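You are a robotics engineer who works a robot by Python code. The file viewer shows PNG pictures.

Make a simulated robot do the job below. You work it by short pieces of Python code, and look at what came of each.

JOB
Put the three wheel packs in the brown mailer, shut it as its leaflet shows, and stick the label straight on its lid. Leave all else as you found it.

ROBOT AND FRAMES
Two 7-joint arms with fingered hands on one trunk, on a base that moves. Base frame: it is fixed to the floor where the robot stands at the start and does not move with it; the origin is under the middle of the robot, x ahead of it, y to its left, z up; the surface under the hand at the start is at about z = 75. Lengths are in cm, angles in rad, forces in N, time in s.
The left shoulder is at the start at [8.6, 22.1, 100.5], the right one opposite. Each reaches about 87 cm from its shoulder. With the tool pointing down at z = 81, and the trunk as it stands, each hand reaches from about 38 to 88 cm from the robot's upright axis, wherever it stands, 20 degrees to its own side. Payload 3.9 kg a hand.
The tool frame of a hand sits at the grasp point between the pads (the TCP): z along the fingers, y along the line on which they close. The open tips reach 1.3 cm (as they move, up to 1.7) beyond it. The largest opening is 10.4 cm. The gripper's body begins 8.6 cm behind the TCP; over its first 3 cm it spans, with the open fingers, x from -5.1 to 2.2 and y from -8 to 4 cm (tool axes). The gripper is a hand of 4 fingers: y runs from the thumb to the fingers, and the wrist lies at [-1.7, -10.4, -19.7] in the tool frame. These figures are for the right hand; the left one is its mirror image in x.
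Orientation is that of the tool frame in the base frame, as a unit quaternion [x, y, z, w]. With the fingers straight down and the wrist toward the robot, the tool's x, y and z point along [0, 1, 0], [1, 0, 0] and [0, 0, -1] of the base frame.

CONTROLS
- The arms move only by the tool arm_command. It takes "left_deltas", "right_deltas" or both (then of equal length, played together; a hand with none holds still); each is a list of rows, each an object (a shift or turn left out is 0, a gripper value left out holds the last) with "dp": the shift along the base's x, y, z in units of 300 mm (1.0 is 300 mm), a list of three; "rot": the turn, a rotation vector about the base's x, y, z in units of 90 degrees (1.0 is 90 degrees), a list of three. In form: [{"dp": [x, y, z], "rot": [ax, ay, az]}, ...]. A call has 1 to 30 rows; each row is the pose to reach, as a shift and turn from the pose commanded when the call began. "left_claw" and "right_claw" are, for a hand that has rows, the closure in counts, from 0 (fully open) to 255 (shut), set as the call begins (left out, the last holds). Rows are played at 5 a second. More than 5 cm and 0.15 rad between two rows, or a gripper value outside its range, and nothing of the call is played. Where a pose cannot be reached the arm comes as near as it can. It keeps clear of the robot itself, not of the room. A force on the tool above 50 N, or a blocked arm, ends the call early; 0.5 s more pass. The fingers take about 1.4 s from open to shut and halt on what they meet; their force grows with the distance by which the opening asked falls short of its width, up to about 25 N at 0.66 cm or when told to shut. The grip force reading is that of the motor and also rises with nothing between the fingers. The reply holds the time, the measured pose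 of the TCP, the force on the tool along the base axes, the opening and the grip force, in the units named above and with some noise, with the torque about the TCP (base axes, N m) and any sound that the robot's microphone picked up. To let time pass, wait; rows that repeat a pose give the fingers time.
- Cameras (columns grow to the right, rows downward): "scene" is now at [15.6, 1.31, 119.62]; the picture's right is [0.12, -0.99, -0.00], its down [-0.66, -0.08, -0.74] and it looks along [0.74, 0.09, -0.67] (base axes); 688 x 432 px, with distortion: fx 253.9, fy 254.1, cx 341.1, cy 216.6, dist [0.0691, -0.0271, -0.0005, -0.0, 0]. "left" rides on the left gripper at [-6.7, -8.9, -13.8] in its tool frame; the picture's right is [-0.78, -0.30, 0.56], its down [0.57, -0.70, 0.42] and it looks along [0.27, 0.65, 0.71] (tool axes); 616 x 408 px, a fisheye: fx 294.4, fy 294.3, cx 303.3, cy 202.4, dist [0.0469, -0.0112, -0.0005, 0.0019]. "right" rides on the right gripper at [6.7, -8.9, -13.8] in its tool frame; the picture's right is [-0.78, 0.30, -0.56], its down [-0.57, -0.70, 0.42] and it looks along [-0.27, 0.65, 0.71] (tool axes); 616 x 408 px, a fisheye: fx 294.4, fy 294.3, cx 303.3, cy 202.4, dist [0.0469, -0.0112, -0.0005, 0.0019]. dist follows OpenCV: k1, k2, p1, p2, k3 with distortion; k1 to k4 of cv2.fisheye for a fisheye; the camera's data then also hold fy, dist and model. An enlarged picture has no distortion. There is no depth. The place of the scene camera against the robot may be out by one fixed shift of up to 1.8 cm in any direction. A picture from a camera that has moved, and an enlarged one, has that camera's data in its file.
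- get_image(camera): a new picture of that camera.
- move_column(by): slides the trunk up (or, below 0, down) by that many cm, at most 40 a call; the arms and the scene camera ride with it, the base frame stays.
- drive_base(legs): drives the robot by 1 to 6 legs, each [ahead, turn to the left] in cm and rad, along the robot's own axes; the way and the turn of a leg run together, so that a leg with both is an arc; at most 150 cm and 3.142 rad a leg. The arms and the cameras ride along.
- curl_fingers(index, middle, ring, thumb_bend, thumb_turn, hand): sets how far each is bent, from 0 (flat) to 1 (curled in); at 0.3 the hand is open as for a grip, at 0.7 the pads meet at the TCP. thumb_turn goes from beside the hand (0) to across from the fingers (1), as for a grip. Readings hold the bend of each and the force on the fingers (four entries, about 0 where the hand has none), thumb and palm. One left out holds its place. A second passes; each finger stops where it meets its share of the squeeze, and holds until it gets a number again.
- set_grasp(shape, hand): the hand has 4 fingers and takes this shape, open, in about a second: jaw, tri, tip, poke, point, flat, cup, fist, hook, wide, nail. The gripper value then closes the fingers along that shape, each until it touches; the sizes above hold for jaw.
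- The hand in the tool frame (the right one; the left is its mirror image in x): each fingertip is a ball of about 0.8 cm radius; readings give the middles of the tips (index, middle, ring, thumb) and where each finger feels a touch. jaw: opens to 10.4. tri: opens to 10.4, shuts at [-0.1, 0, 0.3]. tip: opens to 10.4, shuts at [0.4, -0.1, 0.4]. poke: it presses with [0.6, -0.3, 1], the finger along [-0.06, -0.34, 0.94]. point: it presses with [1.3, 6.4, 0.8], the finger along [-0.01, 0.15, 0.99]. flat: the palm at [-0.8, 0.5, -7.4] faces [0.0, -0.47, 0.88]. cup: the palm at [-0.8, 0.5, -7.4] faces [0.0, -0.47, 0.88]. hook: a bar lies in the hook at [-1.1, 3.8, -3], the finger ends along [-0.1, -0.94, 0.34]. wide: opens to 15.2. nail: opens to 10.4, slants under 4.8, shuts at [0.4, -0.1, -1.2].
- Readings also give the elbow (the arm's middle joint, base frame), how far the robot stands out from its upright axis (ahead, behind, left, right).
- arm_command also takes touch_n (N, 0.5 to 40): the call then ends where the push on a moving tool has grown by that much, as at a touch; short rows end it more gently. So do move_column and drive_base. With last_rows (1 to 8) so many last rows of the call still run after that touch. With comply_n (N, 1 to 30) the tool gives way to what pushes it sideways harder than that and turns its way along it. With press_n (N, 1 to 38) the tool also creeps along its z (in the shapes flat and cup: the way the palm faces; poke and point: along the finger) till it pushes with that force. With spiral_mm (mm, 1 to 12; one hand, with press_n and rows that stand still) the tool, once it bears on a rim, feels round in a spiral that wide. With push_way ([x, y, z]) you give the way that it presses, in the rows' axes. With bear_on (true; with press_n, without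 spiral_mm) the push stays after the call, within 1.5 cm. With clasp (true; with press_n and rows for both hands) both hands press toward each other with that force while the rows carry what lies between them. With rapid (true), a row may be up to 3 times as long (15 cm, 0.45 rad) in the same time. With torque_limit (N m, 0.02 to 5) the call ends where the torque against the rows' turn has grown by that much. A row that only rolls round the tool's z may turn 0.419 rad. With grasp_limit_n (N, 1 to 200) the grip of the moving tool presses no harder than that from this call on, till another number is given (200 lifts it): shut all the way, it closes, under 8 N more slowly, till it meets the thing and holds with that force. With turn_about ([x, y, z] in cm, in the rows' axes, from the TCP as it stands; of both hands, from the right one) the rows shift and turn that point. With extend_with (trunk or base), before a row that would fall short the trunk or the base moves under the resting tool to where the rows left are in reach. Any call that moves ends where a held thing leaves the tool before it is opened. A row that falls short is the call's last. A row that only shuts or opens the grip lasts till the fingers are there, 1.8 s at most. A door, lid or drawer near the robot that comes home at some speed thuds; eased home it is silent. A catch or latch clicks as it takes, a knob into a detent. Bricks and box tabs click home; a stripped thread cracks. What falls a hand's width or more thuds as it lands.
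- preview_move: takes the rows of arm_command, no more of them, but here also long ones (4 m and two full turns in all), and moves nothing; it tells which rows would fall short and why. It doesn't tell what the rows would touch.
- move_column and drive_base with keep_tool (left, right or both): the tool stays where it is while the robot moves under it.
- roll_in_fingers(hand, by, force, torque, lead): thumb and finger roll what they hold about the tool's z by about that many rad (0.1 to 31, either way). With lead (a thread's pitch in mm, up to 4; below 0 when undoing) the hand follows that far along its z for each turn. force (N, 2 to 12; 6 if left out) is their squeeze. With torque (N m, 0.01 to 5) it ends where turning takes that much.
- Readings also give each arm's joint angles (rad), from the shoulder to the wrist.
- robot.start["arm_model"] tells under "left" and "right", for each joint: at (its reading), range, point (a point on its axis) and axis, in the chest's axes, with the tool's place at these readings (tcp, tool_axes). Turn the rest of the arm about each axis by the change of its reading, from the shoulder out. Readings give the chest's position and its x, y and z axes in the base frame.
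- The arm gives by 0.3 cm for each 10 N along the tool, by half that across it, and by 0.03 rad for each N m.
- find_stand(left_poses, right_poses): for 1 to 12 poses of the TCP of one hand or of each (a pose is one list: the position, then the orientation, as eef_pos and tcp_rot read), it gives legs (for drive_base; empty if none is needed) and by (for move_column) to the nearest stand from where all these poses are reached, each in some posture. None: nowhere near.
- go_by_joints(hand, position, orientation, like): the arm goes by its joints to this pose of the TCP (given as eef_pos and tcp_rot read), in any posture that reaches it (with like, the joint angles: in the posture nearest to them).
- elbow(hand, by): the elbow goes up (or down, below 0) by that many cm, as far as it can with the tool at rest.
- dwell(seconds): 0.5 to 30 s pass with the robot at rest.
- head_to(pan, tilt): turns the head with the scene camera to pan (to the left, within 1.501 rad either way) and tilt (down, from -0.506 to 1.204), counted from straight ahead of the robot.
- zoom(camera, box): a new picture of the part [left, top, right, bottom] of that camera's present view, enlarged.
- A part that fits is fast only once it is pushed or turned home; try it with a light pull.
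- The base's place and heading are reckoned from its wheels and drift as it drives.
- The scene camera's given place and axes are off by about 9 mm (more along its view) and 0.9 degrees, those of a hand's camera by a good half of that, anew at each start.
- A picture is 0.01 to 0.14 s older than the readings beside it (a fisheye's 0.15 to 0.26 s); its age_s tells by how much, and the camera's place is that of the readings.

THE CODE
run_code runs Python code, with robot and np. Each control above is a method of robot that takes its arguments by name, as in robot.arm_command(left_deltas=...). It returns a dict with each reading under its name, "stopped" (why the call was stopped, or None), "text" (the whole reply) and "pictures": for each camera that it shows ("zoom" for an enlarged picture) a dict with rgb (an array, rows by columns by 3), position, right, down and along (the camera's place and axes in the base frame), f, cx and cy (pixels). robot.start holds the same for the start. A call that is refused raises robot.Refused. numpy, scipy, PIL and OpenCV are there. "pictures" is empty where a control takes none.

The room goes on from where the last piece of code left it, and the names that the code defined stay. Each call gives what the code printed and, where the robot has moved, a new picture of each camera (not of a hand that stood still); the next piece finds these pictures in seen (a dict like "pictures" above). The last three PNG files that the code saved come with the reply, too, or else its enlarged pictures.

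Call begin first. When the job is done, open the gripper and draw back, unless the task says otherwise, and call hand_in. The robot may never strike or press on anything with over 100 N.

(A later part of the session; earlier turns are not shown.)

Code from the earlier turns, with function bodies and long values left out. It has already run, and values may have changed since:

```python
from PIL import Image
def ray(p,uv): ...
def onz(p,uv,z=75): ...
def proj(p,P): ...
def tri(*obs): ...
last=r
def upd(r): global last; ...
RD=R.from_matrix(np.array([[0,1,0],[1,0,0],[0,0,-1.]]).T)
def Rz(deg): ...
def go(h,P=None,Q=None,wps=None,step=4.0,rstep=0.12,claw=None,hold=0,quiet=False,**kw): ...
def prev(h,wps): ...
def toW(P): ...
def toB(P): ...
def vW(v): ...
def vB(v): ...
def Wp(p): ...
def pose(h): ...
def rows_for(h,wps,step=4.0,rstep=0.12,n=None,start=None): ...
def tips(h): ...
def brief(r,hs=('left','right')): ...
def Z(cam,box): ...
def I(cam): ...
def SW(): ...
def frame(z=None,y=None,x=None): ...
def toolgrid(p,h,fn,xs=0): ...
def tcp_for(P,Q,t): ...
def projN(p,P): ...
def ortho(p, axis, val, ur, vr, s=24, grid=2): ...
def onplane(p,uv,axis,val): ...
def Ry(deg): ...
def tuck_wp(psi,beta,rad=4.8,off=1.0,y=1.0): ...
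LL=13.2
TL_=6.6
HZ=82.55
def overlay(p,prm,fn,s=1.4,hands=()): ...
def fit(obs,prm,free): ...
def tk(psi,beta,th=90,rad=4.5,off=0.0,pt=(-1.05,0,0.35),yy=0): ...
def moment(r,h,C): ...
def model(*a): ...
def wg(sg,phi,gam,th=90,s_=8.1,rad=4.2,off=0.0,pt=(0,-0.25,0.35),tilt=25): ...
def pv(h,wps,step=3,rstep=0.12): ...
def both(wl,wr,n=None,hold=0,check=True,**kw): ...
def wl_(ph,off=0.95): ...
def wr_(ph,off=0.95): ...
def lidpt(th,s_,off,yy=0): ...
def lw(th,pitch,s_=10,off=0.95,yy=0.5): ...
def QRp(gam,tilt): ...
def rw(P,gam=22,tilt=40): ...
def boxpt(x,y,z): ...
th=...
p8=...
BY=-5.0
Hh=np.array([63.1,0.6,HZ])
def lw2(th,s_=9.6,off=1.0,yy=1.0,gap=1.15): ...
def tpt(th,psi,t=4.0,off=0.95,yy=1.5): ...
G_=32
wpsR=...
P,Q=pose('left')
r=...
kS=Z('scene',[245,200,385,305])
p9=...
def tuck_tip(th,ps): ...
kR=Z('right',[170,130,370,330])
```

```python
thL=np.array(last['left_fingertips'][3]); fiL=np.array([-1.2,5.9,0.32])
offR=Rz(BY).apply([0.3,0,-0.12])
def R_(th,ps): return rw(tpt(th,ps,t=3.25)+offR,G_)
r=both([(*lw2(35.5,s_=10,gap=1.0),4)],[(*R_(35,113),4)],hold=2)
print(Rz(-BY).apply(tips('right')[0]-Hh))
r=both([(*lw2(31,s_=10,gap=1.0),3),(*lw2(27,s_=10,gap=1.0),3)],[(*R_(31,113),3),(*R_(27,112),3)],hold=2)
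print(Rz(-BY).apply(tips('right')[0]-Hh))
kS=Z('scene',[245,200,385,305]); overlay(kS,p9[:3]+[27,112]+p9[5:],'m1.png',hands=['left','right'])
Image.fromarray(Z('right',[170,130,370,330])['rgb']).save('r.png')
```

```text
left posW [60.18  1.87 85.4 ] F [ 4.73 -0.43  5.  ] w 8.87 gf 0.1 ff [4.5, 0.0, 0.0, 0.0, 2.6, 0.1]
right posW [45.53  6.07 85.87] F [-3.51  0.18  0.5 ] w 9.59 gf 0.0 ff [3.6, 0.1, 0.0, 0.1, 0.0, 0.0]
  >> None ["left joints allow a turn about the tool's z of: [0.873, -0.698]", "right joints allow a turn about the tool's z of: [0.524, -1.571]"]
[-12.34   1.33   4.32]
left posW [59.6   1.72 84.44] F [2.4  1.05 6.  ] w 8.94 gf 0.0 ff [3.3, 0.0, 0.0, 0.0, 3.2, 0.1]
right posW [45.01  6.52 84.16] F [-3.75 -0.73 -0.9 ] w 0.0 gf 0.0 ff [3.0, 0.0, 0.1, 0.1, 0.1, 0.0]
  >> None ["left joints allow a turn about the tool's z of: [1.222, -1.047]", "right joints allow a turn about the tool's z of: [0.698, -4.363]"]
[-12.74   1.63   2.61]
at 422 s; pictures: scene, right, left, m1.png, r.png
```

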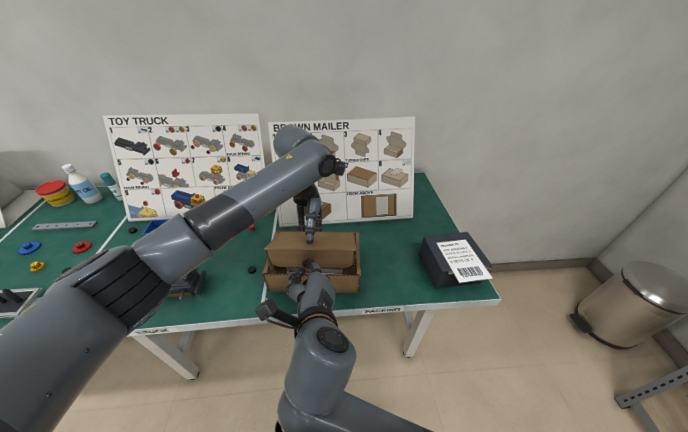

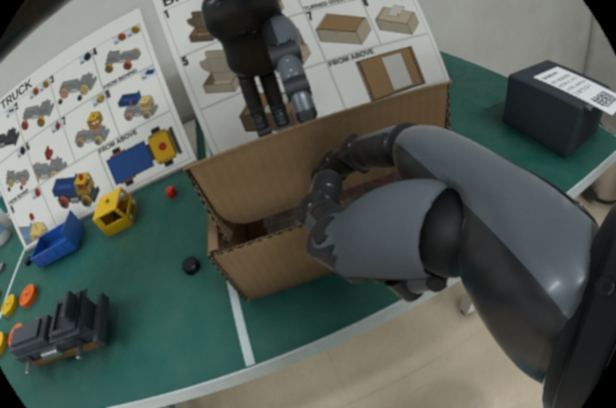

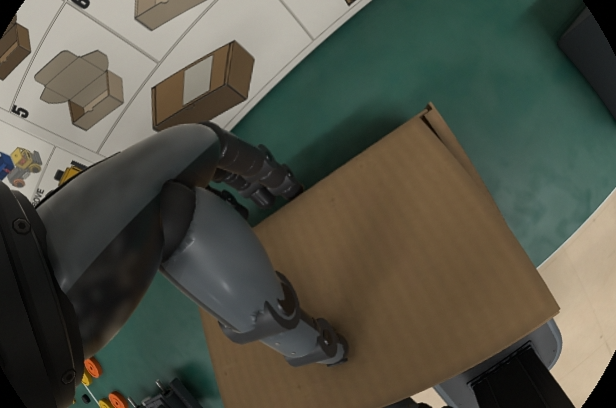

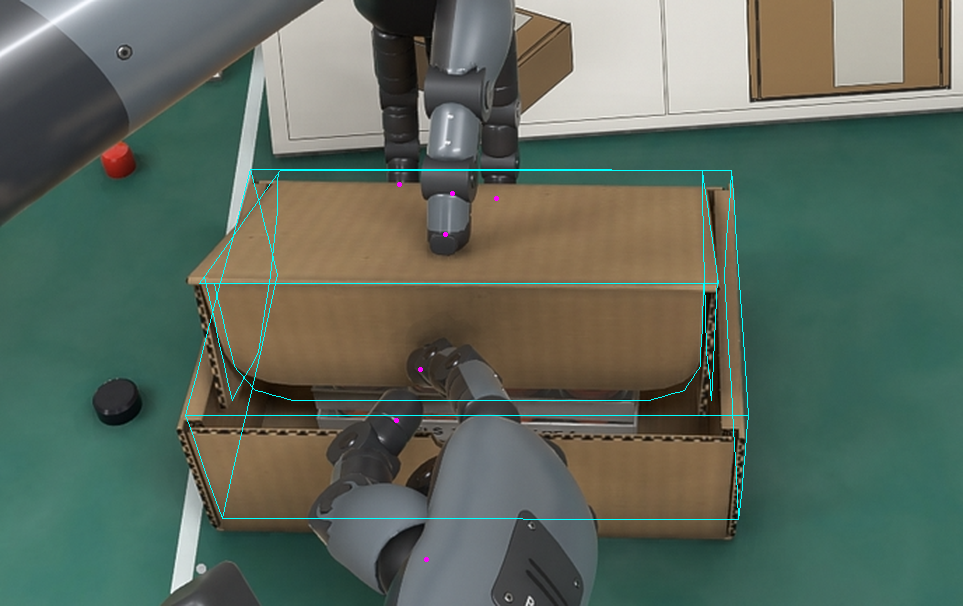

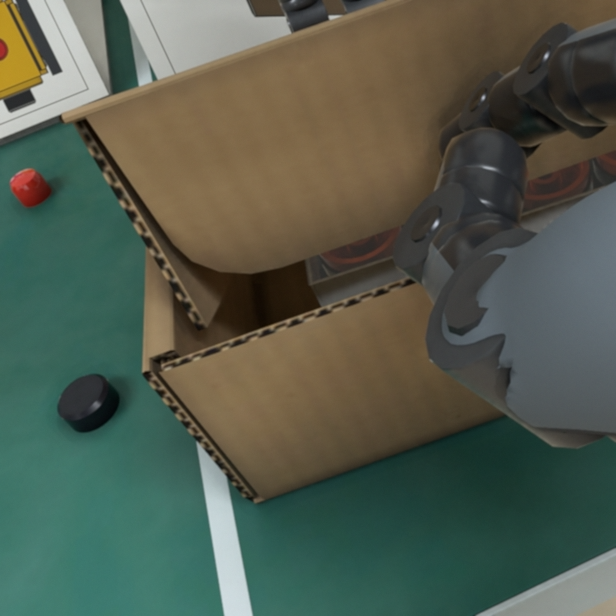

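```python
k=1/1.4
p10=fit([(kS,dict(FLt=(178*k,427*k),FRt=(744*k,436*k),FLb=(217*k,530*k),FRb=(734*k,539*k),RRt=(730*k,187*k),CL=(189*k,280*k),CR=(718*k,287*k),EL=(298*k,386*k),ER=(643*k,391*k)))],p9[:3]+[28,120,90,90],[0,1,2,3,4])
print(tuck_tip(p10[3],p10[4]), Rz(-BY).apply(tips('right')[0]-Hh), last['left_touch'], Rz(-BY).apply(tips('left')-Hh))
```

```text
fit [62.77, 0.44, -6.62, 29.56, 120.88, 90, 90, 0] rms 0.16
[-11.33  -0.09] [-12.74   1.63   2.61] [[-1.1, 4.45, 0.91], None, None, [-0.09, -5.75, 0.81]] [[ 0.13 -0.3  -1.54]
 [ 0.92  1.84 -2.03]
 [ 1.19  4.34 -1.65]
 [-8.18  0.79  5.28]]
at 422 s; pictures: none, as the robot has not moved
```

```python
BY=-6.0; Hh=np.array([62.35,0.64,HZ])
thL=np.array(last['left_fingertips'][3]); fiL=np.array(last['left_fingertips'][0]); print(fiL)
def R_(th,ps): return rw(tpt(th,ps,t=3.8)+offR,G_-1)
r=both([(*lw2(26,s_=9.6,gap=1.0),2),(*lw2(22.5,s_=9.6,gap=1.0),2)],[(*R_(26.5,110),2),(*R_(23.5,103),2)],hold=1)
print(Rz(-BY).apply(tips('right')[0]-Hh),Rz(-BY).apply(tips('left')-Hh))
kS=Z('scene',[245,200,385,305]); overlay(kS,p10[:3]+[23,103]+p10[5:],'m1.png',hands=['left','right'])
Image.fromarray(Z('right',[170,130,370,330])['rgb']).save('r.png')
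```

```text
[-1.11  5.03  0.52]
left posW [59.02  1.93 84.55] F [ 1.34 -0.63  2.4 ] w 8.87 gf 0.0 ff [1.3, 0.1, 0.0, 0.0, 2.1, 0.0]
right posW [43.55  6.37 83.05] F [-0.93 -0.7   0.5 ] w 9.6 gf 0.0 ff [1.3, 0.0, 0.0, 0.1, 0.1, 0.0]
  >> None ["left joints allow a turn about the tool's z of: [1.571, -1.396]", "right joints allow a turn about the tool's z of: [0.698, -4.189]"]
[-13.45   1.19   1.57] [[ 0.53 -0.12 -0.68]
 [ 1.73  1.98 -0.98]
 [ 1.92  4.47 -0.54]
 [-8.56  0.81  4.37]]
at 427 s; pictures: scene, right, left, m1.png, r.png
```

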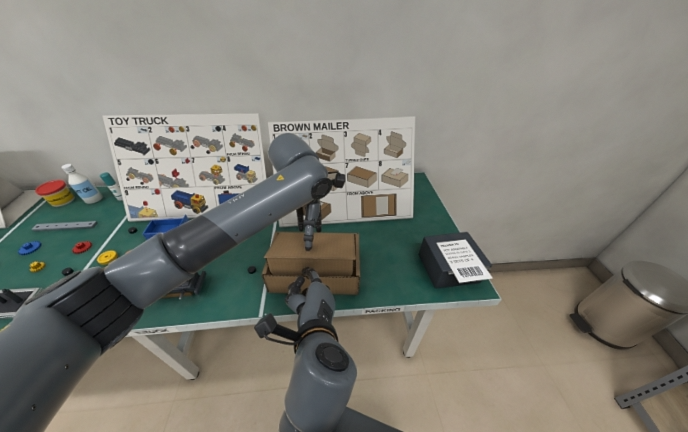

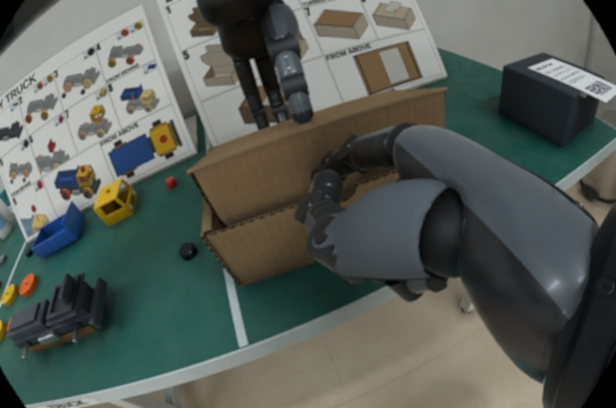

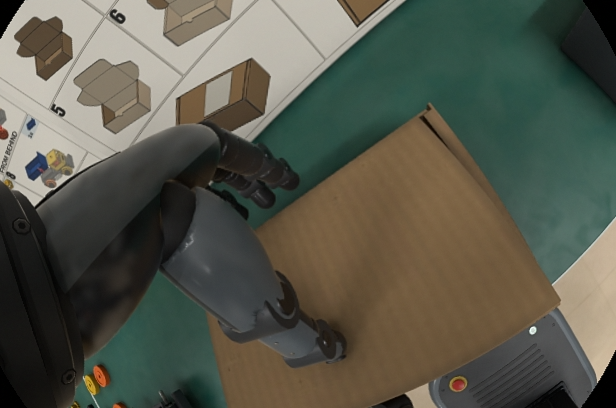

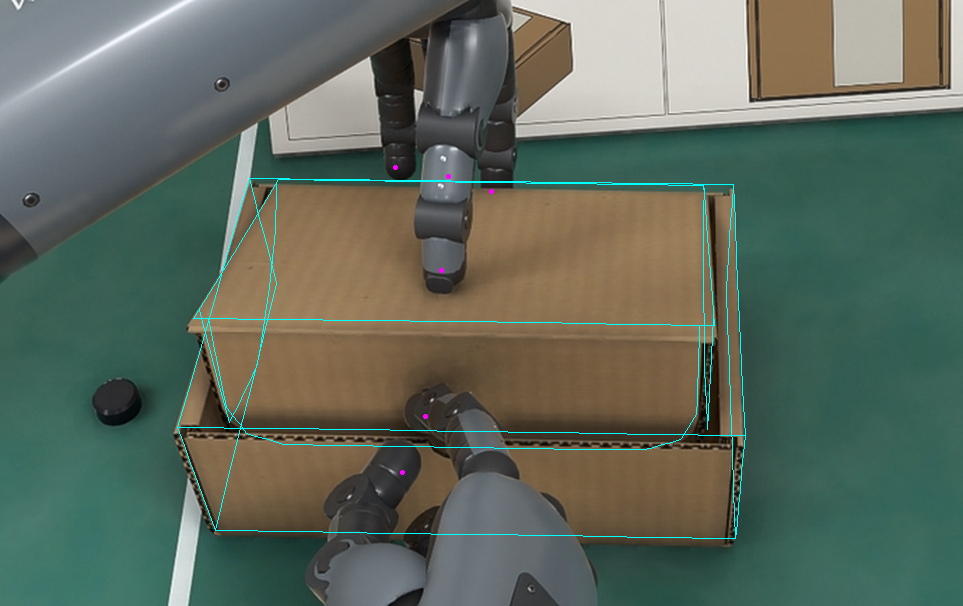

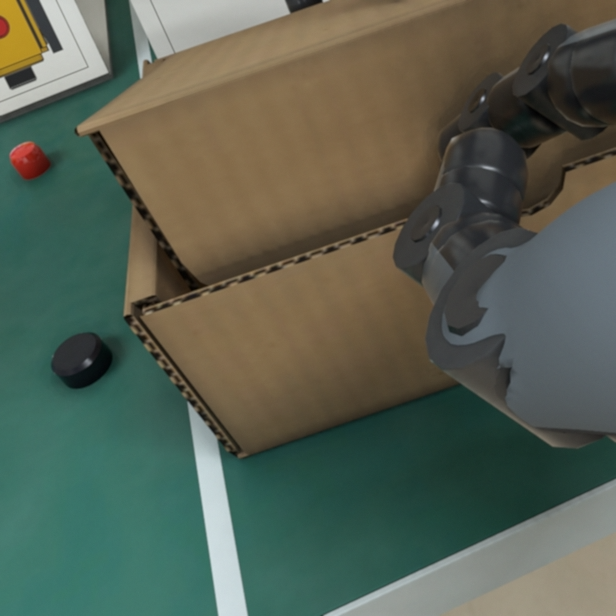

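```python
wps=[rw(boxpt(-15.8,1.3,2.2),G_),rw(boxpt(-15,-6,6),28),rw(boxpt(-9,-16,9),15,35)]
assert pv('right',wps)
r=go('right',wps=wps,step=2.5,hold=1)
print(last['left_fingertips'])
thL=np.array(last['left_fingertips'][3])
Hh=np.array([62.1,0.64,HZ])
for th,pi_ in [(15,26),(8,19),(3,15),(0,13)]:
    w=lw(th,pi_,9.5,0.95,0.8)
    r=go('left',wps=[(*w,4)],hold=2); print(Rz(-BY).apply(tips('left')[[0,3]]-Hh))
    if np.linalg.norm(r['left_wrist_force'])>12: break
kS=Z('scene',[245,200,385,305]); overlay(kS,p10[:3]+[th,90]+p10[5:],'m1.png',hands=['left'])
Image.fromarray(I('right')['rgb']).save('r.png')
```

```text
9 right hand would fall short: row 6, 7, 8, 9 (row 6: joint 4 at its end (1 is at the shoulder); short by 0.6 cm and 0.017 rad; another posture of the arm reaches the last pose; with extend_with the robot looks for a place from which the rows are in reach)
Traceback (most recent call last):
  File "code101", line 2, in <module>
    assert pv('right',wps)
           ~~^^^^^^^^^^^^^
AssertionError
at 430 s; pictures: scene, right
```

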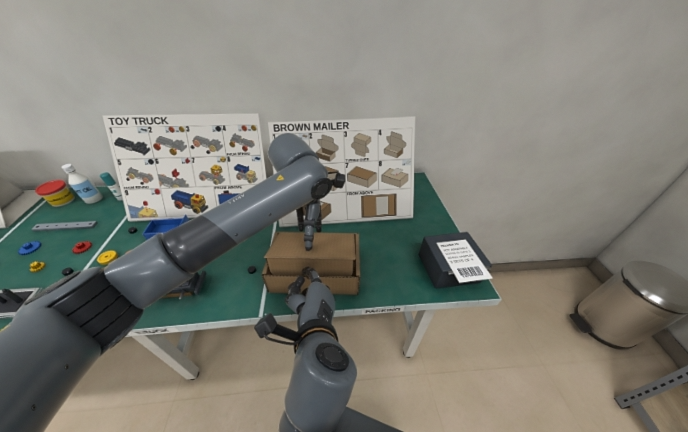

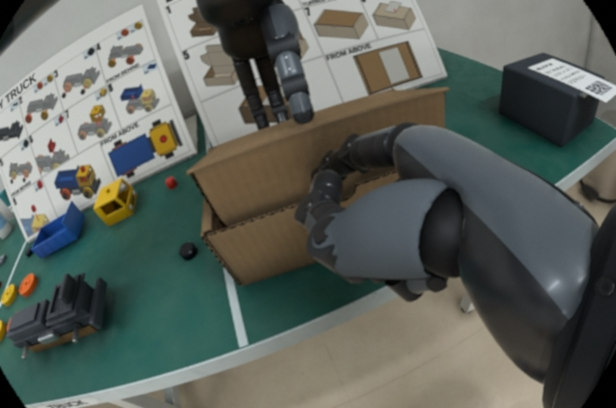

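```python
wps=[rw(boxpt(-16.3,1.3,1.5),G_)]
assert pv('right',wps)
r=go('right',wps=wps,step=1.5,hold=1)
print(last['left_fingertips'])
thL=np.array(last['left_fingertips'][3])
Hh=np.array([62.1,0.64,HZ])
for th,pi_ in [(15,26),(8,19),(3,15),(0,13)]:
    w=lw(th,pi_,9.5,0.95,0.8)
    r=go('left',wps=[(*w,4)],hold=2); print(Rz(-BY).apply(tips('left')[[0,3]]-Hh))
    if np.linalg.norm(r['left_wrist_force'])>12: break
kS=Z('scene',[245,200,385,305]); overlay(kS,p10[:3]+[th,90]+p10[5:],'m1.png',hands=['left'])
Image.fromarray(Z('right',[170,60,480,330])['rgb']).save('r.png')
```

```text
1 every row is in reach
right posW [40.98  7.07 83.07] F [0.1  0.03 0.4 ] w 0.01 gf 0.1 ff [0.0, 0.0, 0.0, 0.1, 0.1, 0.0]
  >> None ["right joints allow a turn about the tool's z of: [0.698, -4.189]"]
[[-1.14, 5.85, 0.28], [1.03, 5.96, 0.42], [3.52, 5.95, -0.06], [0.06, -5.64, 0.16]]
left posW [58.49  1.89 83.57] F [0.01 0.32 2.1 ] w 8.97 gf 0.1 ff [0.0, 0.0, 0.1, 0.1, 1.5, 0.1]
  >> None ["left joints allow a turn about the tool's z of: [1.571, -1.396]"]
[[ 1.41 -0.27 -1.79]
 [-8.77  0.87  3.36]]
left posW [58.29  1.63 83.3 ] F [0.68 0.52 1.5 ] w 8.91 gf 0.1 ff [0.1, 0.1, 0.0, 0.0, 1.6, 0.0]
  >> None ["left joints allow a turn about the tool's z of: [1.92, -1.745]"]
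[[ 1.54 -0.6  -1.42]
 [-9.23  0.58  2.39]]
left posW [58.21  1.76 82.48] F [-0.43  0.39  1.7 ] w 8.91 gf 0.0 ff [0.1, 0.1, 0.0, 0.1, 1.4, 0.0]
  >> None ["left joints allow a turn about the tool's z of: [2.094, -1.92]"]
[[ 1.61 -0.4  -1.82]
 [-9.43  0.63  1.15]]
left posW [58.3   1.92 82.3 ] F [-0.17 -0.47  1.5 ] w 8.91 gf 0.0 ff [0.0, 0.0, 0.0, 0.0, 1.3, 0.0]
  >> None ["left joints allow a turn about the tool's z of: [2.094, -1.92]"]
[[ 1.72 -0.24 -1.88]
 [-9.39  0.79  0.84]]
at 441 s; pictures: scene, right, left, m1.png, r.png
```

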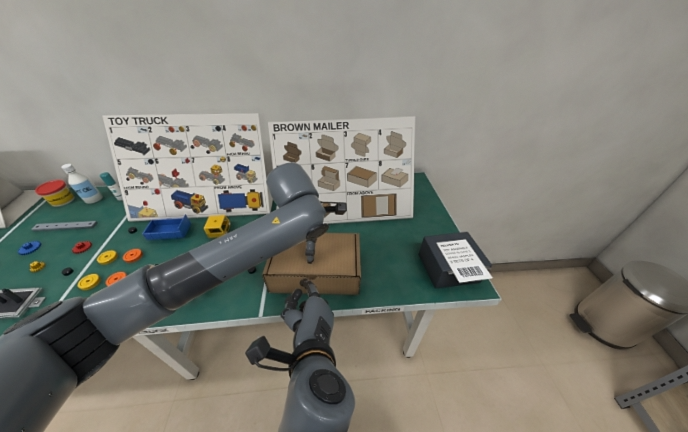

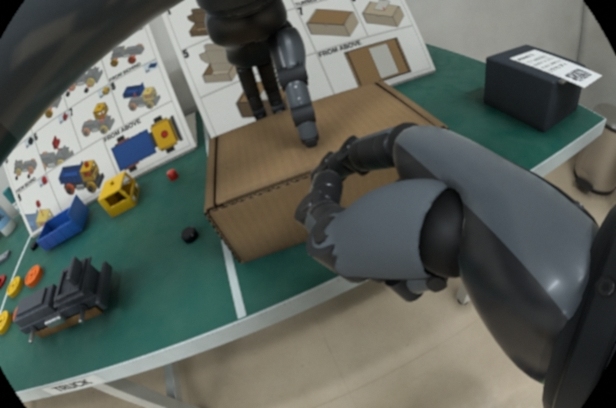

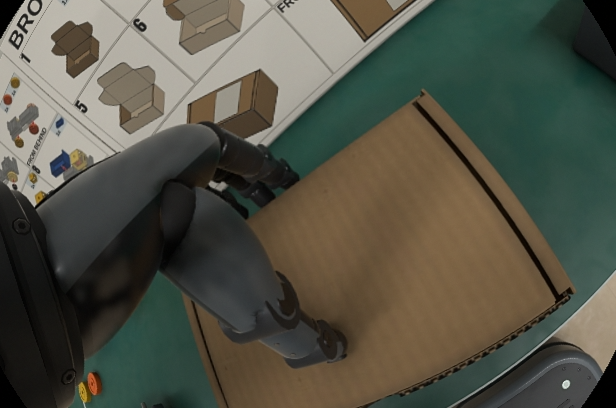

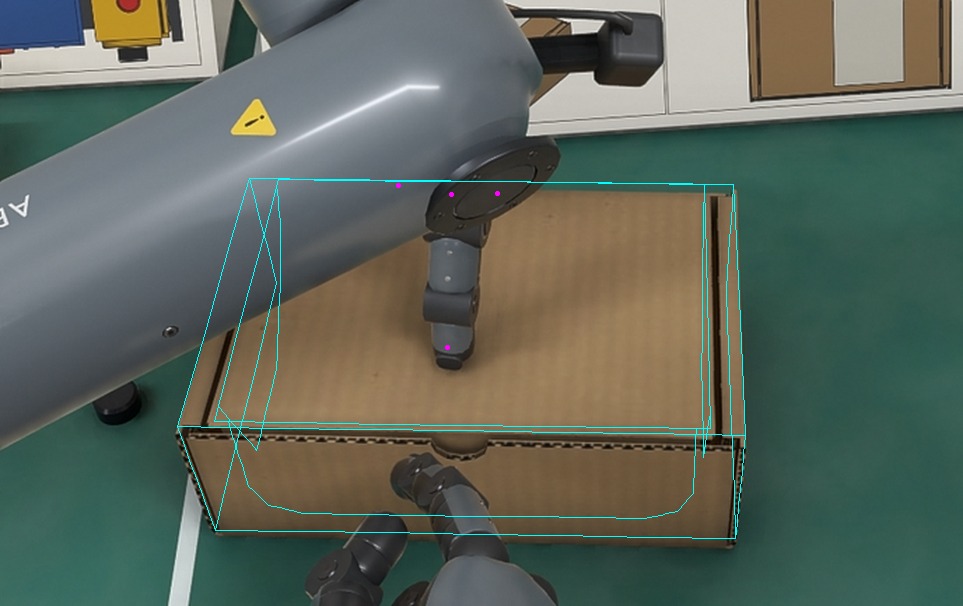

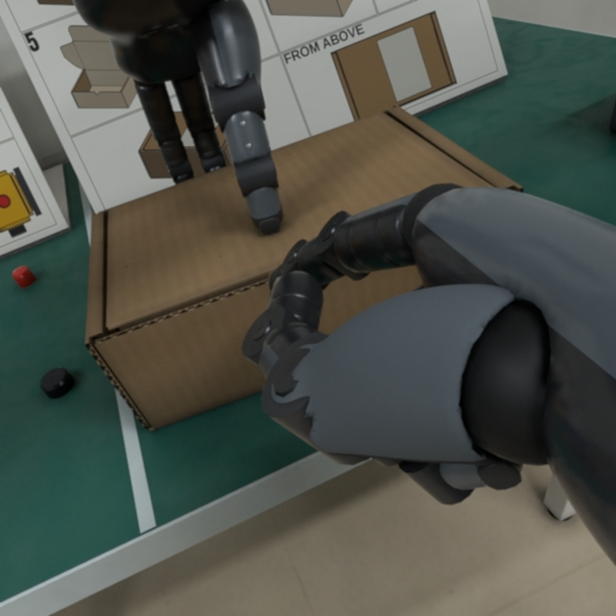

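```python
P,Q=pose('left')
r=go('left',P+[0,0,-1.2],Q,step=0.15,touch_n=4); print(Rz(-BY).apply(tips('left')[[0,3]]-Hh))
for i in range(3):
    r=upd(robot.dwell(seconds=8)); print(r['left_finger forces'],vW(r['left_wrist_force']))
Image.fromarray(Z('scene',[245,200,385,305])['rgb']).save('m1.png')
P,Q=pose('left')
for dz in (0.3,0.6,0.9,1.3,1.8,2.5,3.5):
    r=go('left',P+[0,0,dz],Q,hold=1,quiet=True); print(dz,Rz(-BY).apply(tips('left')[3]-Hh),r['left_finger forces'][4])
    if r['left_finger forces'][4]<0.15: break
Image.fromarray(Z('scene',[245,200,385,305])['rgb']).save('m2.png')
Image.fromarray(Z('right',[170,60,480,330])['rgb']).save('r.png')
```

```text
left posW [58.26  1.67 81.75] F [0.1  0.03 2.4 ] w 8.91 gf 0.0 ff [0.0, 0.0, 0.1, 0.0, 2.0, 0.0]
  >> stopped in row 8 (left hand): the force on the tool changed by as much as was asked; the commanded pose now lies on the row's line, as far along as the tool got ["left joints allow a turn about the tool's z of: [2.094, -1.92]", "stopped in row 8 (left hand): the force on the tool changed by as much as was asked; the commanded pose now lies on the row's line, as far along as the tool got"]
[[ 1.7  -0.48 -2.44]
 [-9.43  0.56  0.4 ]]
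[0.0, 0.0, 0.1, 0.1, 2.4, 0.1] [-1.47 -0.66  2.1 ]
[0.1, 0.0, 0.0, 0.0, 2.4, 0.0] [-1.45 -1.07  1.5 ]
[0.0, 0.1, 0.1, 0.0, 3.0, 0.0] [ 0.23 -1.08  2.8 ]
0.3 [-9.27  0.64  0.44] 0.7
0.6 [-9.53  0.8   1.11] 0.7
0.9 [-9.28  0.84  1.15] 0.6
1.3 [-9.14  0.59  1.7 ] 0.5
1.8 [-9.76  0.83  2.24] 0.0
at 475 s; pictures: scene, left, m1.png, m2.png, r.png
```

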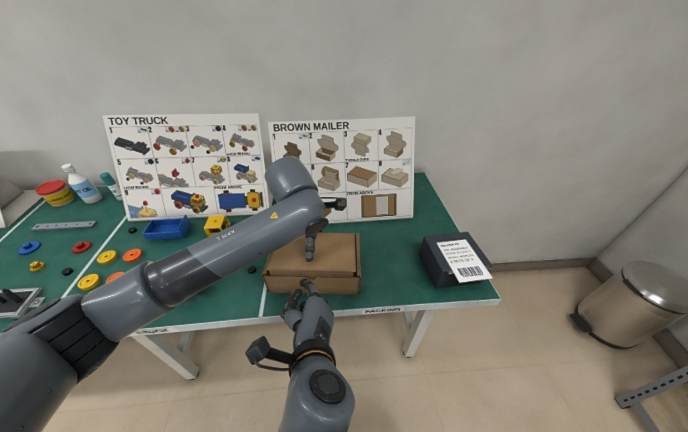

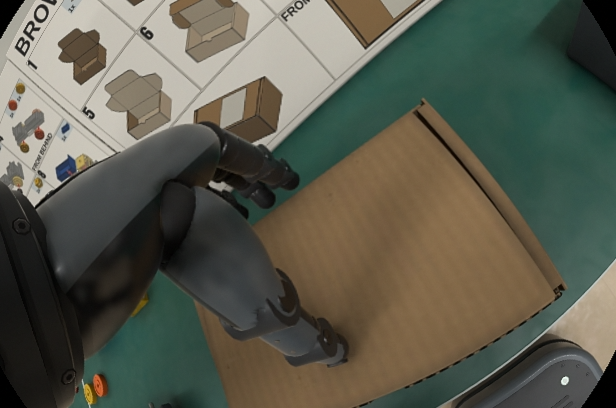

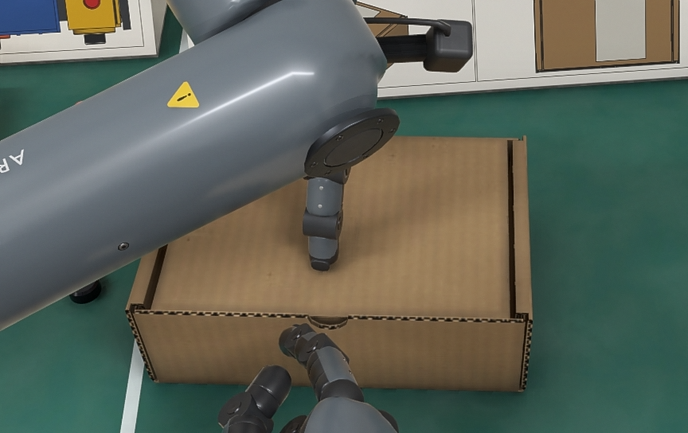

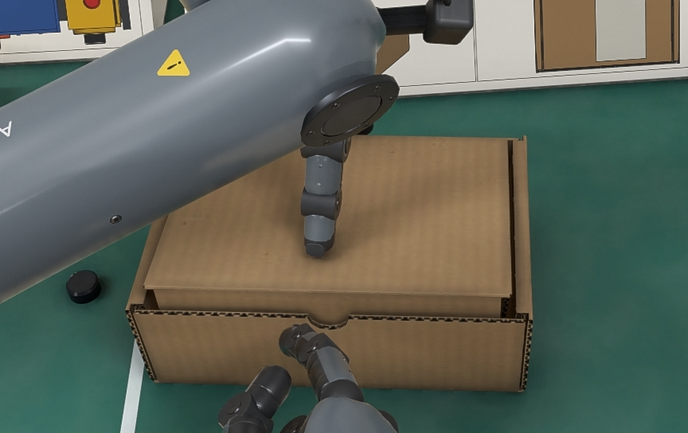

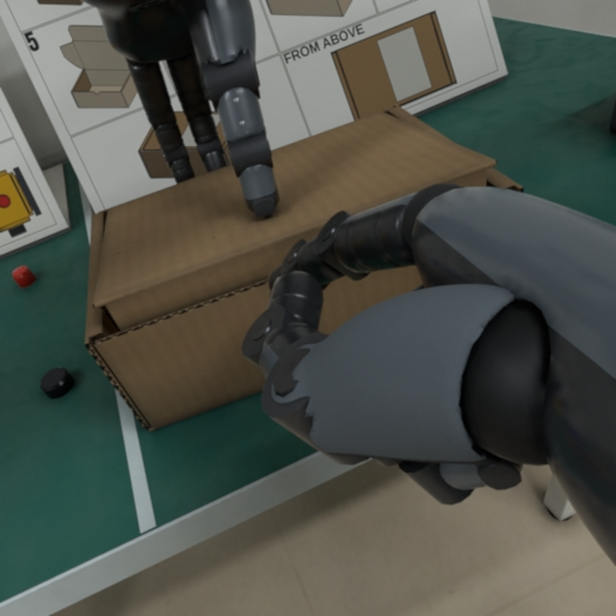

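```python
P,Q=pose('left')
r=go('left',P+[0,0,2.0],Q,hold=1)
c1=Z('scene',[245,240,385,305])
r=upd(robot.dwell(seconds=30))
c2=Z('scene',[245,240,385,305])
Image.fromarray(np.vstack([c1['rgb'],c2['rgb']])).save('m1.png')
print(tips('left'), r['left_finger forces'])
```

```text
left posW [58.28  1.84 85.42] F [1.14 0.04 0.  ] w 10.12 gf 0.1 ff [0.0, 0.0, 0.1, 0.0, 0.0, 0.0]
  >> None ["left joints allow a turn about the tool's z of: [2.094, -1.92]"]
[[63.79  0.1  83.79]
 [64.1   2.25 83.63]
 [64.47  4.72 84.11]
 [52.52  2.49 86.7 ]] [0.0, 0.1, 0.1, 0.1, 0.1, 0.0]
at 505 s; pictures: scene, left, m1.png
```

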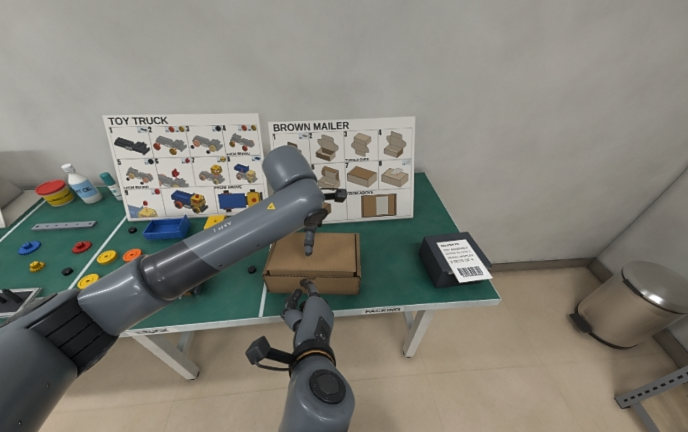

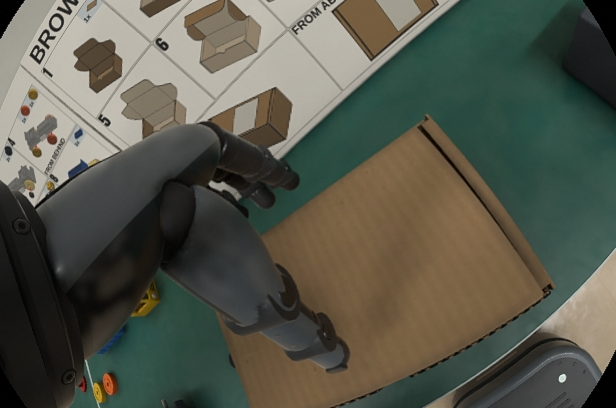

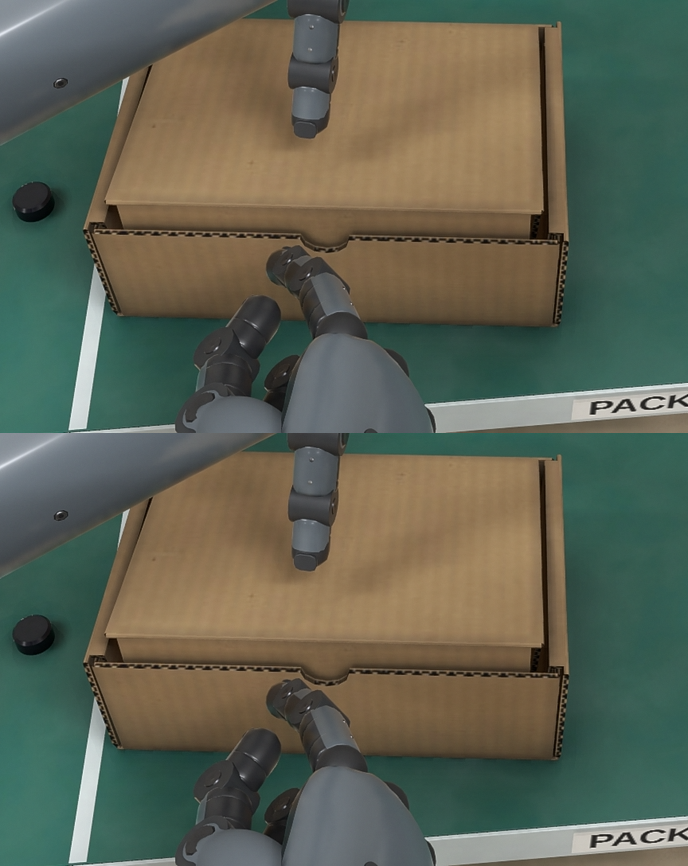

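```python
p11=fit([(c2,dict(FLt=(84,224),FRt=(569,241),FLb=(117,314),FRb=(558,325),RRt=(562,22),CL=(105,203),CR=(544,213)))],p10[:3]+[7,95,90,90],[0,1,2,3])
BY=p11[2]+0.6; Hh=np.array([p11[0]-0.4,p11[1]+0.2,HZ])
r=upd(robot.set_grasp(shape='jaw',hand='left'))
P,Q=pose('left')
r=go('left',P+[0.6,0,0.5],Q,hold=2,claw=0,grasp_limit_n=200); print(r['left_fingertips'])
thL=np.array(r['left_fingertips'][3]); fiL=np.array(r['left_fingertips'][0])
def lback(pitch,gap=1.1,z=-0.9,yy=0.0):
    Q=Rz(BY)*Ry(pitch)*RD; return (tcp_for(boxpt(gap,yy,z),Q,(1.05,5.95,0.42)),Q)
wps=[lback(30,2,0),lback(50,1.6,-0.8),lback(50,1.1,-0.9)]
assert pv('left',wps)
r=go('left',wps=wps,step=2,hold=2); print(Rz(-BY).apply(tips('left')-Hh))
r=go('right',wps=[rw(boxpt(-14.9,0,0.5),G_)],step=1,hold=2); print(Rz(-BY).apply(tips('right')[0]-Hh))
kS=Z('scene',[245,200,385,305]); overlay(kS,p11,'m1.png',hands=['left','right'])
```

```text
fit [62.46, 0.32, -7.42, 6.33, 95, 90, 90, 0] rms 0.13
left posW [58.87  1.74 86.03] F [-0.93  0.66  0.  ] w 10.12 gf 0.1 ff [0.0, 0.0, 0.1, 0.0, 0.1, 0.1]
  >> None ["left joints allow a turn about the tool's z of: [2.094, -1.92]"]
[[-1.14, 5.85, 0.28], [1.03, 5.96, 0.42], [3.52, 5.95, -0.06], [0.03, -5.97, 0.09]]
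7 every row is in reach
left posW [59.59 -0.34 86.46] F [-0.15 -0.88 -0.1 ] w 10.12 gf 0.0 ff [0.0, 0.0, 0.0, 0.0, 0.0, 0.1]
  >> None ["left joints allow a turn about the tool's z of: [0.698, -0.349]"]
[[ 1.19 -2.27 -0.76]
 [ 1.16 -0.1  -0.92]
 [ 1.52  2.39 -0.6 ]
 [-6.26 -1.13  8.42]]
right posW [41.73  5.5  82.11] F [ 1.33  0.09 -0.8 ] w 0.01 gf 0.0 ff [0.0, 0.0, 0.0, 0.1, 0.0, 0.0]
  >> None ["right joints allow a turn about the tool's z of: [0.698, -4.189]"]
[-14.99  -0.13   0.63]
at 510 s; pictures: scene, right, left, m1.png
```

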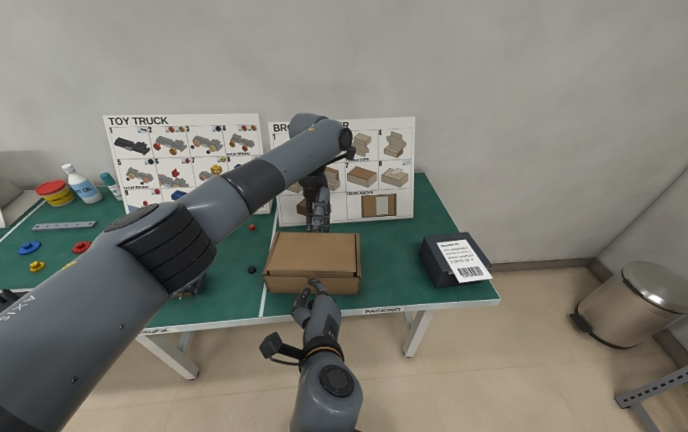

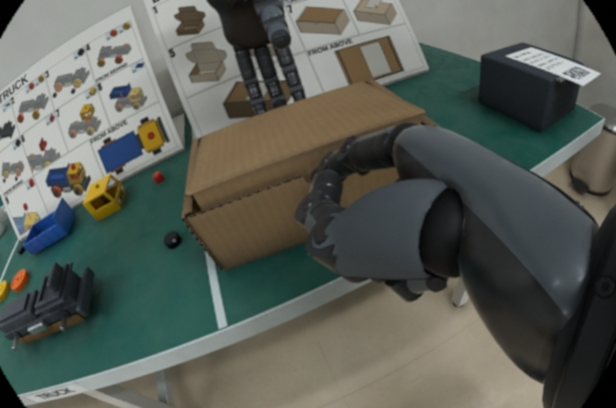

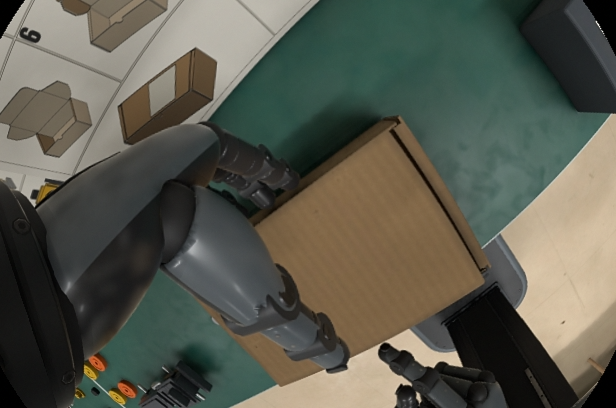

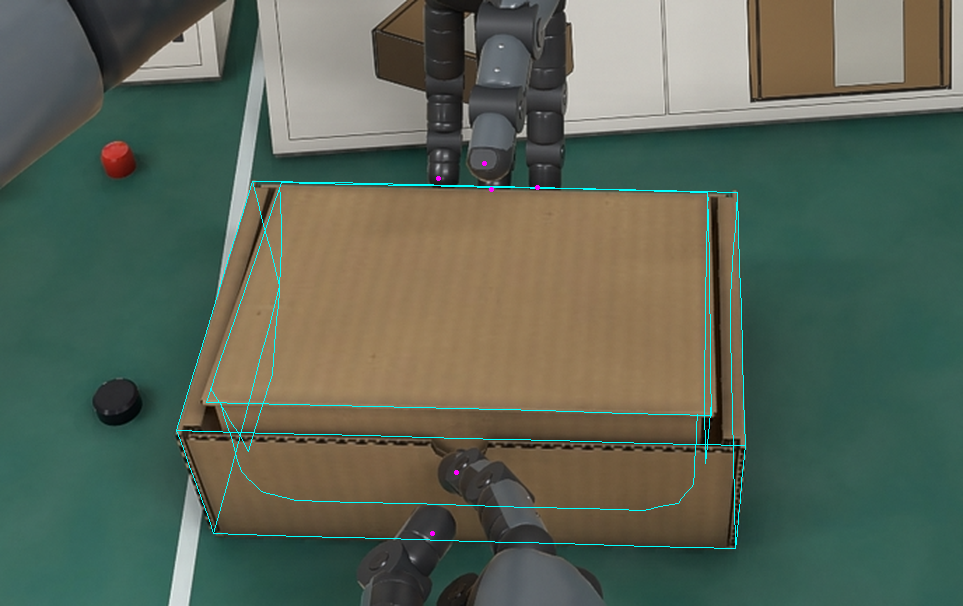

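```python
pw=vB(Rz(BY).apply([1.,0,0])).tolist()
r=go('right',wps=[rw(boxpt(-13.3,0,0.35),G_)],step=0.2,touch_n=2); print(Rz(-BY).apply(tips('right')[0]-Hh),r['left_finger forces'])
P,Q=pose('right')
r=go('right',wps=[(P,Q,2),(P+[0,0,2.5],Q,10)],press_n=2.5,push_way=pw); print(Rz(-BY).apply(tips('right')[0]-Hh),r['left_finger forces'])
kS=Z('scene',[245,200,385,305]); overlay(kS,p11[:3]+[17,100,90,90],'m1.png',hands=['left','right'])
```

```text
right posW [43.25  5.33 81.77] F [-2.03 -0.2   0.7 ] w 9.62 gf 0.1 ff [1.7, 0.0, 0.0, 0.0, 0.0, 0.0]
  >> None ["right joints allow a turn about the tool's z of: [0.698, -4.189]"]
[-13.58  -0.06   0.19] [0.3, 0.6, 0.0, 0.0, 0.0, 0.0]
right posW [43.46  5.35 84.38] F [-3.81  1.87  0.8 ] w 0.02 gf 0.3 ff [3.1, 0.1, 0.0, 0.0, 0.0, 0.0]
  >> None ["right joints allow a turn about the tool's z of: [0.698, -4.363]"]
[-13.38  -0.02   2.8 ] [3.0, 0.0, 0.0, 0.1, 0.0, 0.0]
at 515 s; pictures: scene, right, m1.png
```

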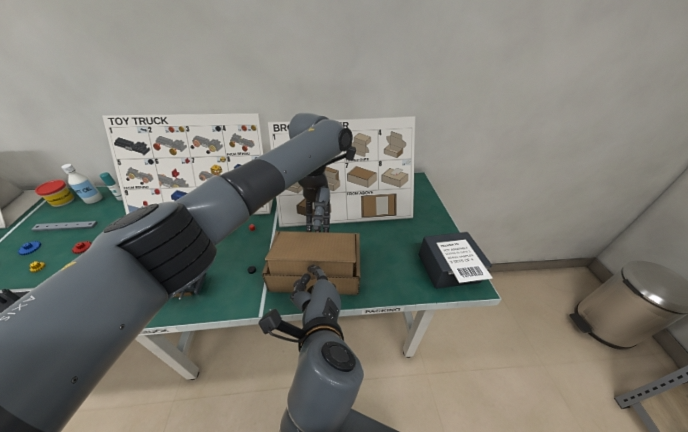

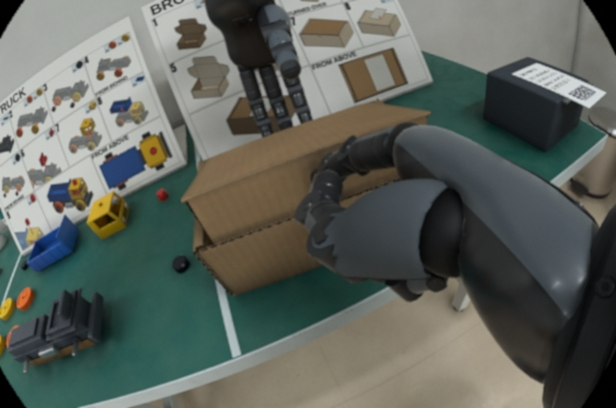

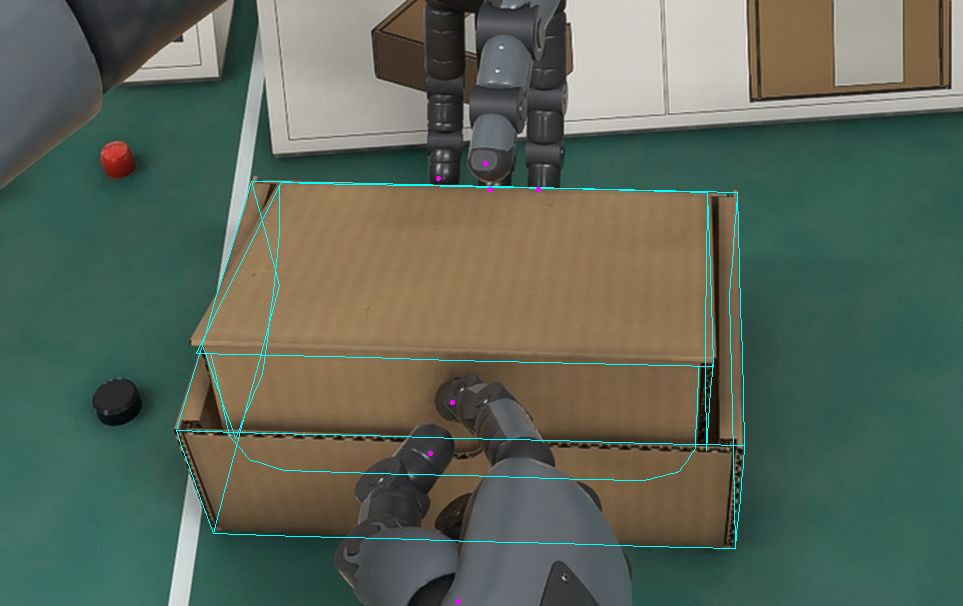

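```python
P,Q=pose('right')
d1=Rz(BY).apply([0.8,0,2.4]); d2=Rz(BY).apply([2.0,0,4.5])
pw=vB(Rz(BY).apply([0.94,0,-0.34])).tolist()
r=go('right',wps=[(P+d1,Q,8),(P+d2,Q,7)],press_n=2.2,push_way=pw); print(Rz(-BY).apply(tips('right')[0]-Hh),r['left_finger forces'])
kS=Z('scene',[245,200,385,305]); overlay(kS,p11[:3]+[38,100,90,90],'m1.png',hands=['left','right'])
P,Q=pose('right')
wps=[(P+Rz(BY).apply([-1.5,0,0.6]),Q,4),(P+Rz(BY).apply([-4,0,1]),Q,3)]
assert pv('right',wps)
r=go('right',wps=wps,hold=3)
kS=Z('scene',[245,200,385,305]); overlay(kS,p11[:3]+[38,82,90,90],'m2.png',hands=['left','right'])
```

```text
right posW [44.96  5.34 88.94] F [-1.23  0.25  0.7 ] w 0.02 gf 0.0 ff [2.1, 0.0, 0.0, 0.0, 0.0, 0.1]
  >> None ["right joints allow a turn about the tool's z of: [0.524, -6.283]"]
[-11.75   0.1    7.38] [2.4, 0.0, 0.0, 0.0, 0.0, 0.0]
7 every row is in reach
right posW [41.02  5.54 89.92] F [ 0.15 -0.16 -0.7 ] w 9.6 gf 0.0 ff [0.1, 0.1, 0.0, 0.1, 0.0, 0.0]
  >> None ["right joints allow a turn about the tool's z of: [0.349, -6.283]"]
at 521 s; pictures: scene, right, m1.png, m2.png
```

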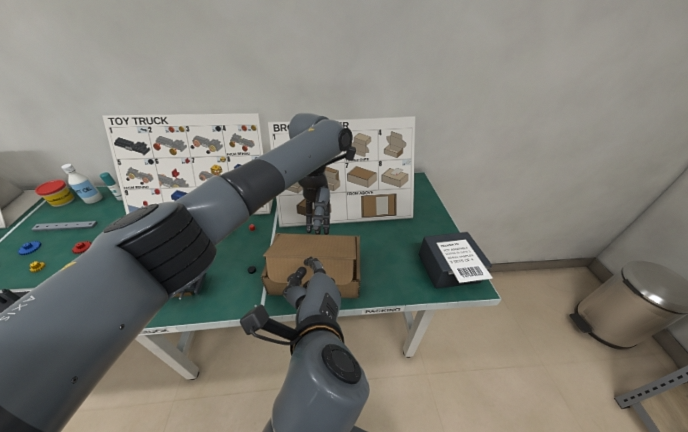

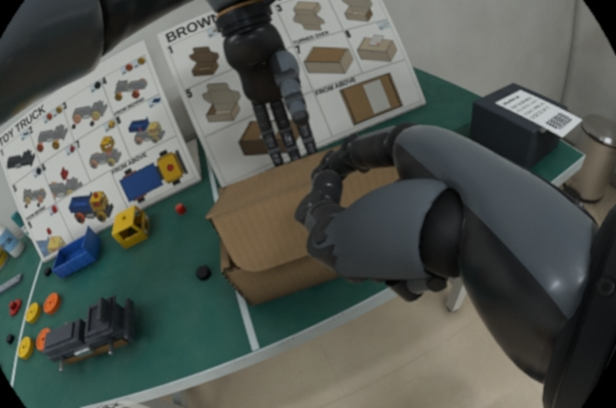

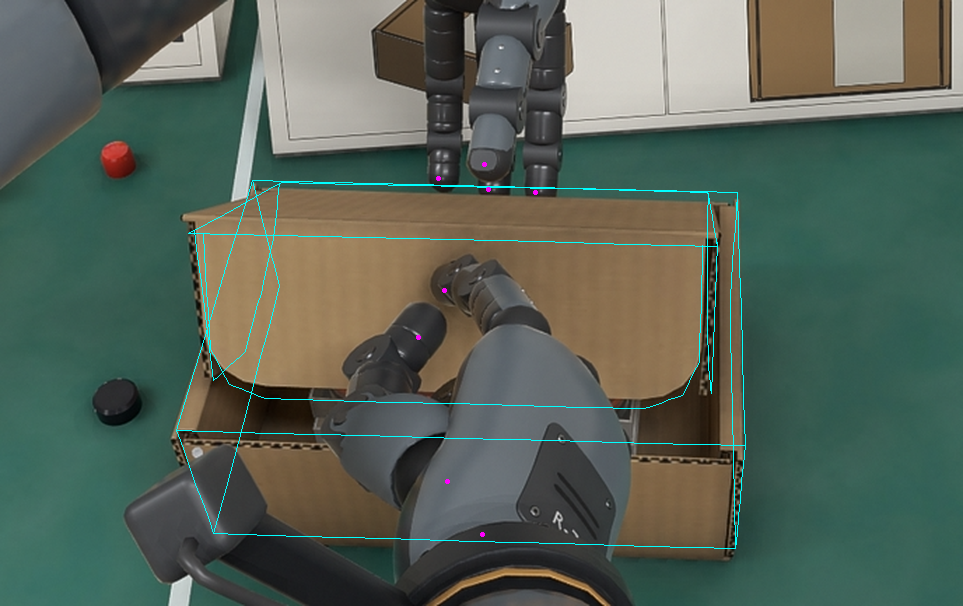

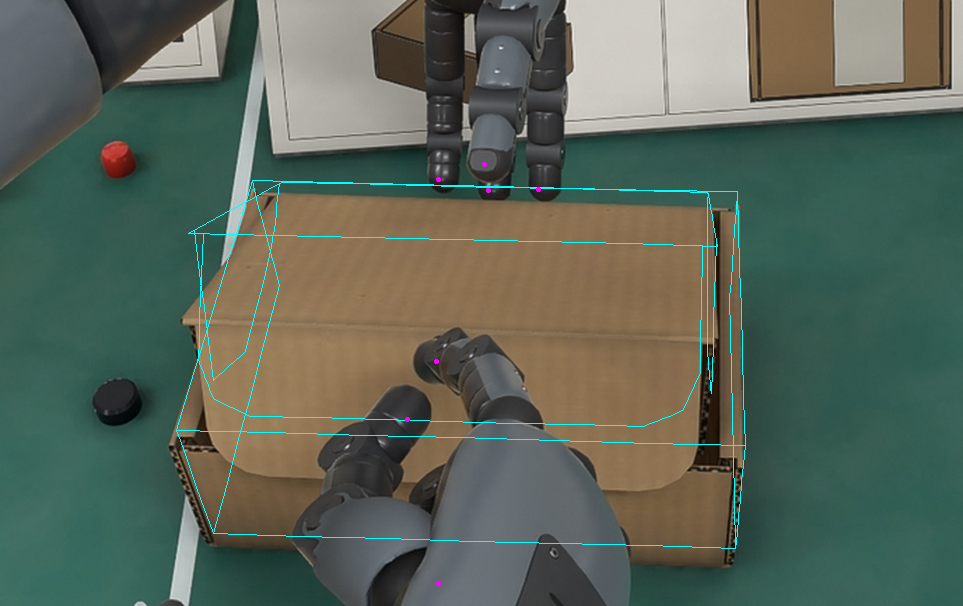

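```python
k=1/1.4
p12=fit([(kS,{n:(u*k,v*k) for n,(u,v) in dict(FLt=(169,446),FRt=(745,470),FLb=(210,546),FRb=(734,566),RRt=(736,210),CL=(182,321),CR=(718,341),EL=(268,476),ER=(640,491)).items()})],p11[:3]+[25,80,90,90],[0,1,2,3,4])
overlay(kS,p12,'m1.png',hands=['left','right'])
print(tuck_tip(p12[3],p12[4]))
BY=p12[2]+0.6; Hh=np.array([p12[0]-0.4,p12[1]+0.2,HZ])
print(last['left_fingertips'],Rz(-BY).apply(tips('left')-Hh))
def tin(th,psi,t=5.3,yy=-5.0): return tpt(th,psi,t=t,off=-1.0,yy=yy)
print([Rz(-BY).apply(tin(th,ps)-Hh) for th,ps in [(p12[3],p12[4]),(30,80),(30,55),(30,30)]])
for gam,tilt in [(0,5),(-10,8),(-15,10)]:
    _=prev('right',[rw(boxpt(-15,-6,9),25,35),rw(boxpt(-12,-14,7),5,20),rw(tin(25,80,4.6,-13),gam,tilt),rw(tin(25,80,4.6),gam,tilt),rw(tin(30,30),gam,tilt)])
```

```text
fit [61.63, 0.35, -8.09, 25.68, 93.28, 90, 90, 0] rms 0.12
[-14.41  -0.38]
[[-1.17, 5.82, 0.3], [1.15, 5.97, 0.42], [3.52, 5.95, -0.06], [0.03, -5.97, 0.09]] [[ 1.97 -2.01 -0.82]
 [ 1.95  0.31 -1.01]
 [ 2.29  2.68 -0.68]
 [-5.46 -0.9   8.34]]
[array([-12.99,  -5.  ,   0.44]), array([-14.07,  -5.  ,   1.9 ]), array([-15.81,  -5.  ,   3.45]), array([-16.73,  -5.  ,   5.6 ])]
right hand would fall short: row 1, 2, 3 (row 1: the arm would meet the robot's body; short by 2.1 cm and 0.052 rad; another posture of the arm reaches the last pose; with extend_with the robot looks for a place from which the rows are in reach)
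right fingertips at the last pose, as now bent (base frame): [[49.6, -6.8, 88.1], [40.9, -9.2, 86.2], [40.3, -9.7, 84.4], [45.6, -7.8, 88.8]]
right hand would fall short: row 1, 2, 3 (row 1: the arm would meet the robot's body; short by 2.1 cm and 0.052 rad; another posture of the arm reaches the last pose; with extend_with the robot looks for a place from which the rows are in reach)
right fingertips at the last pose, as now bent (base frame): [[49.7, -6.8, 88.1], [41.4, -10.8, 86.5], [40.9, -11.4, 84.7], [45.8, -8.4, 89.0]]
right hand would fall short: row 1, 2, 3, 4 (row 1: the arm would meet the robot's body; short by 2.1 cm and 0.052 rad; another posture of the arm reaches the last pose; with extend_with the robot looks for a place from which the rows are in reach)
right fingertips at the last pose, as now bent (base frame): [[49.7, -6.8, 88.1], [41.8, -11.5, 86.7], [41.3, -12.3, 84.9], [46.0, -8.7, 89.1]]
at 521 s; pictures: scene, m1.png
```

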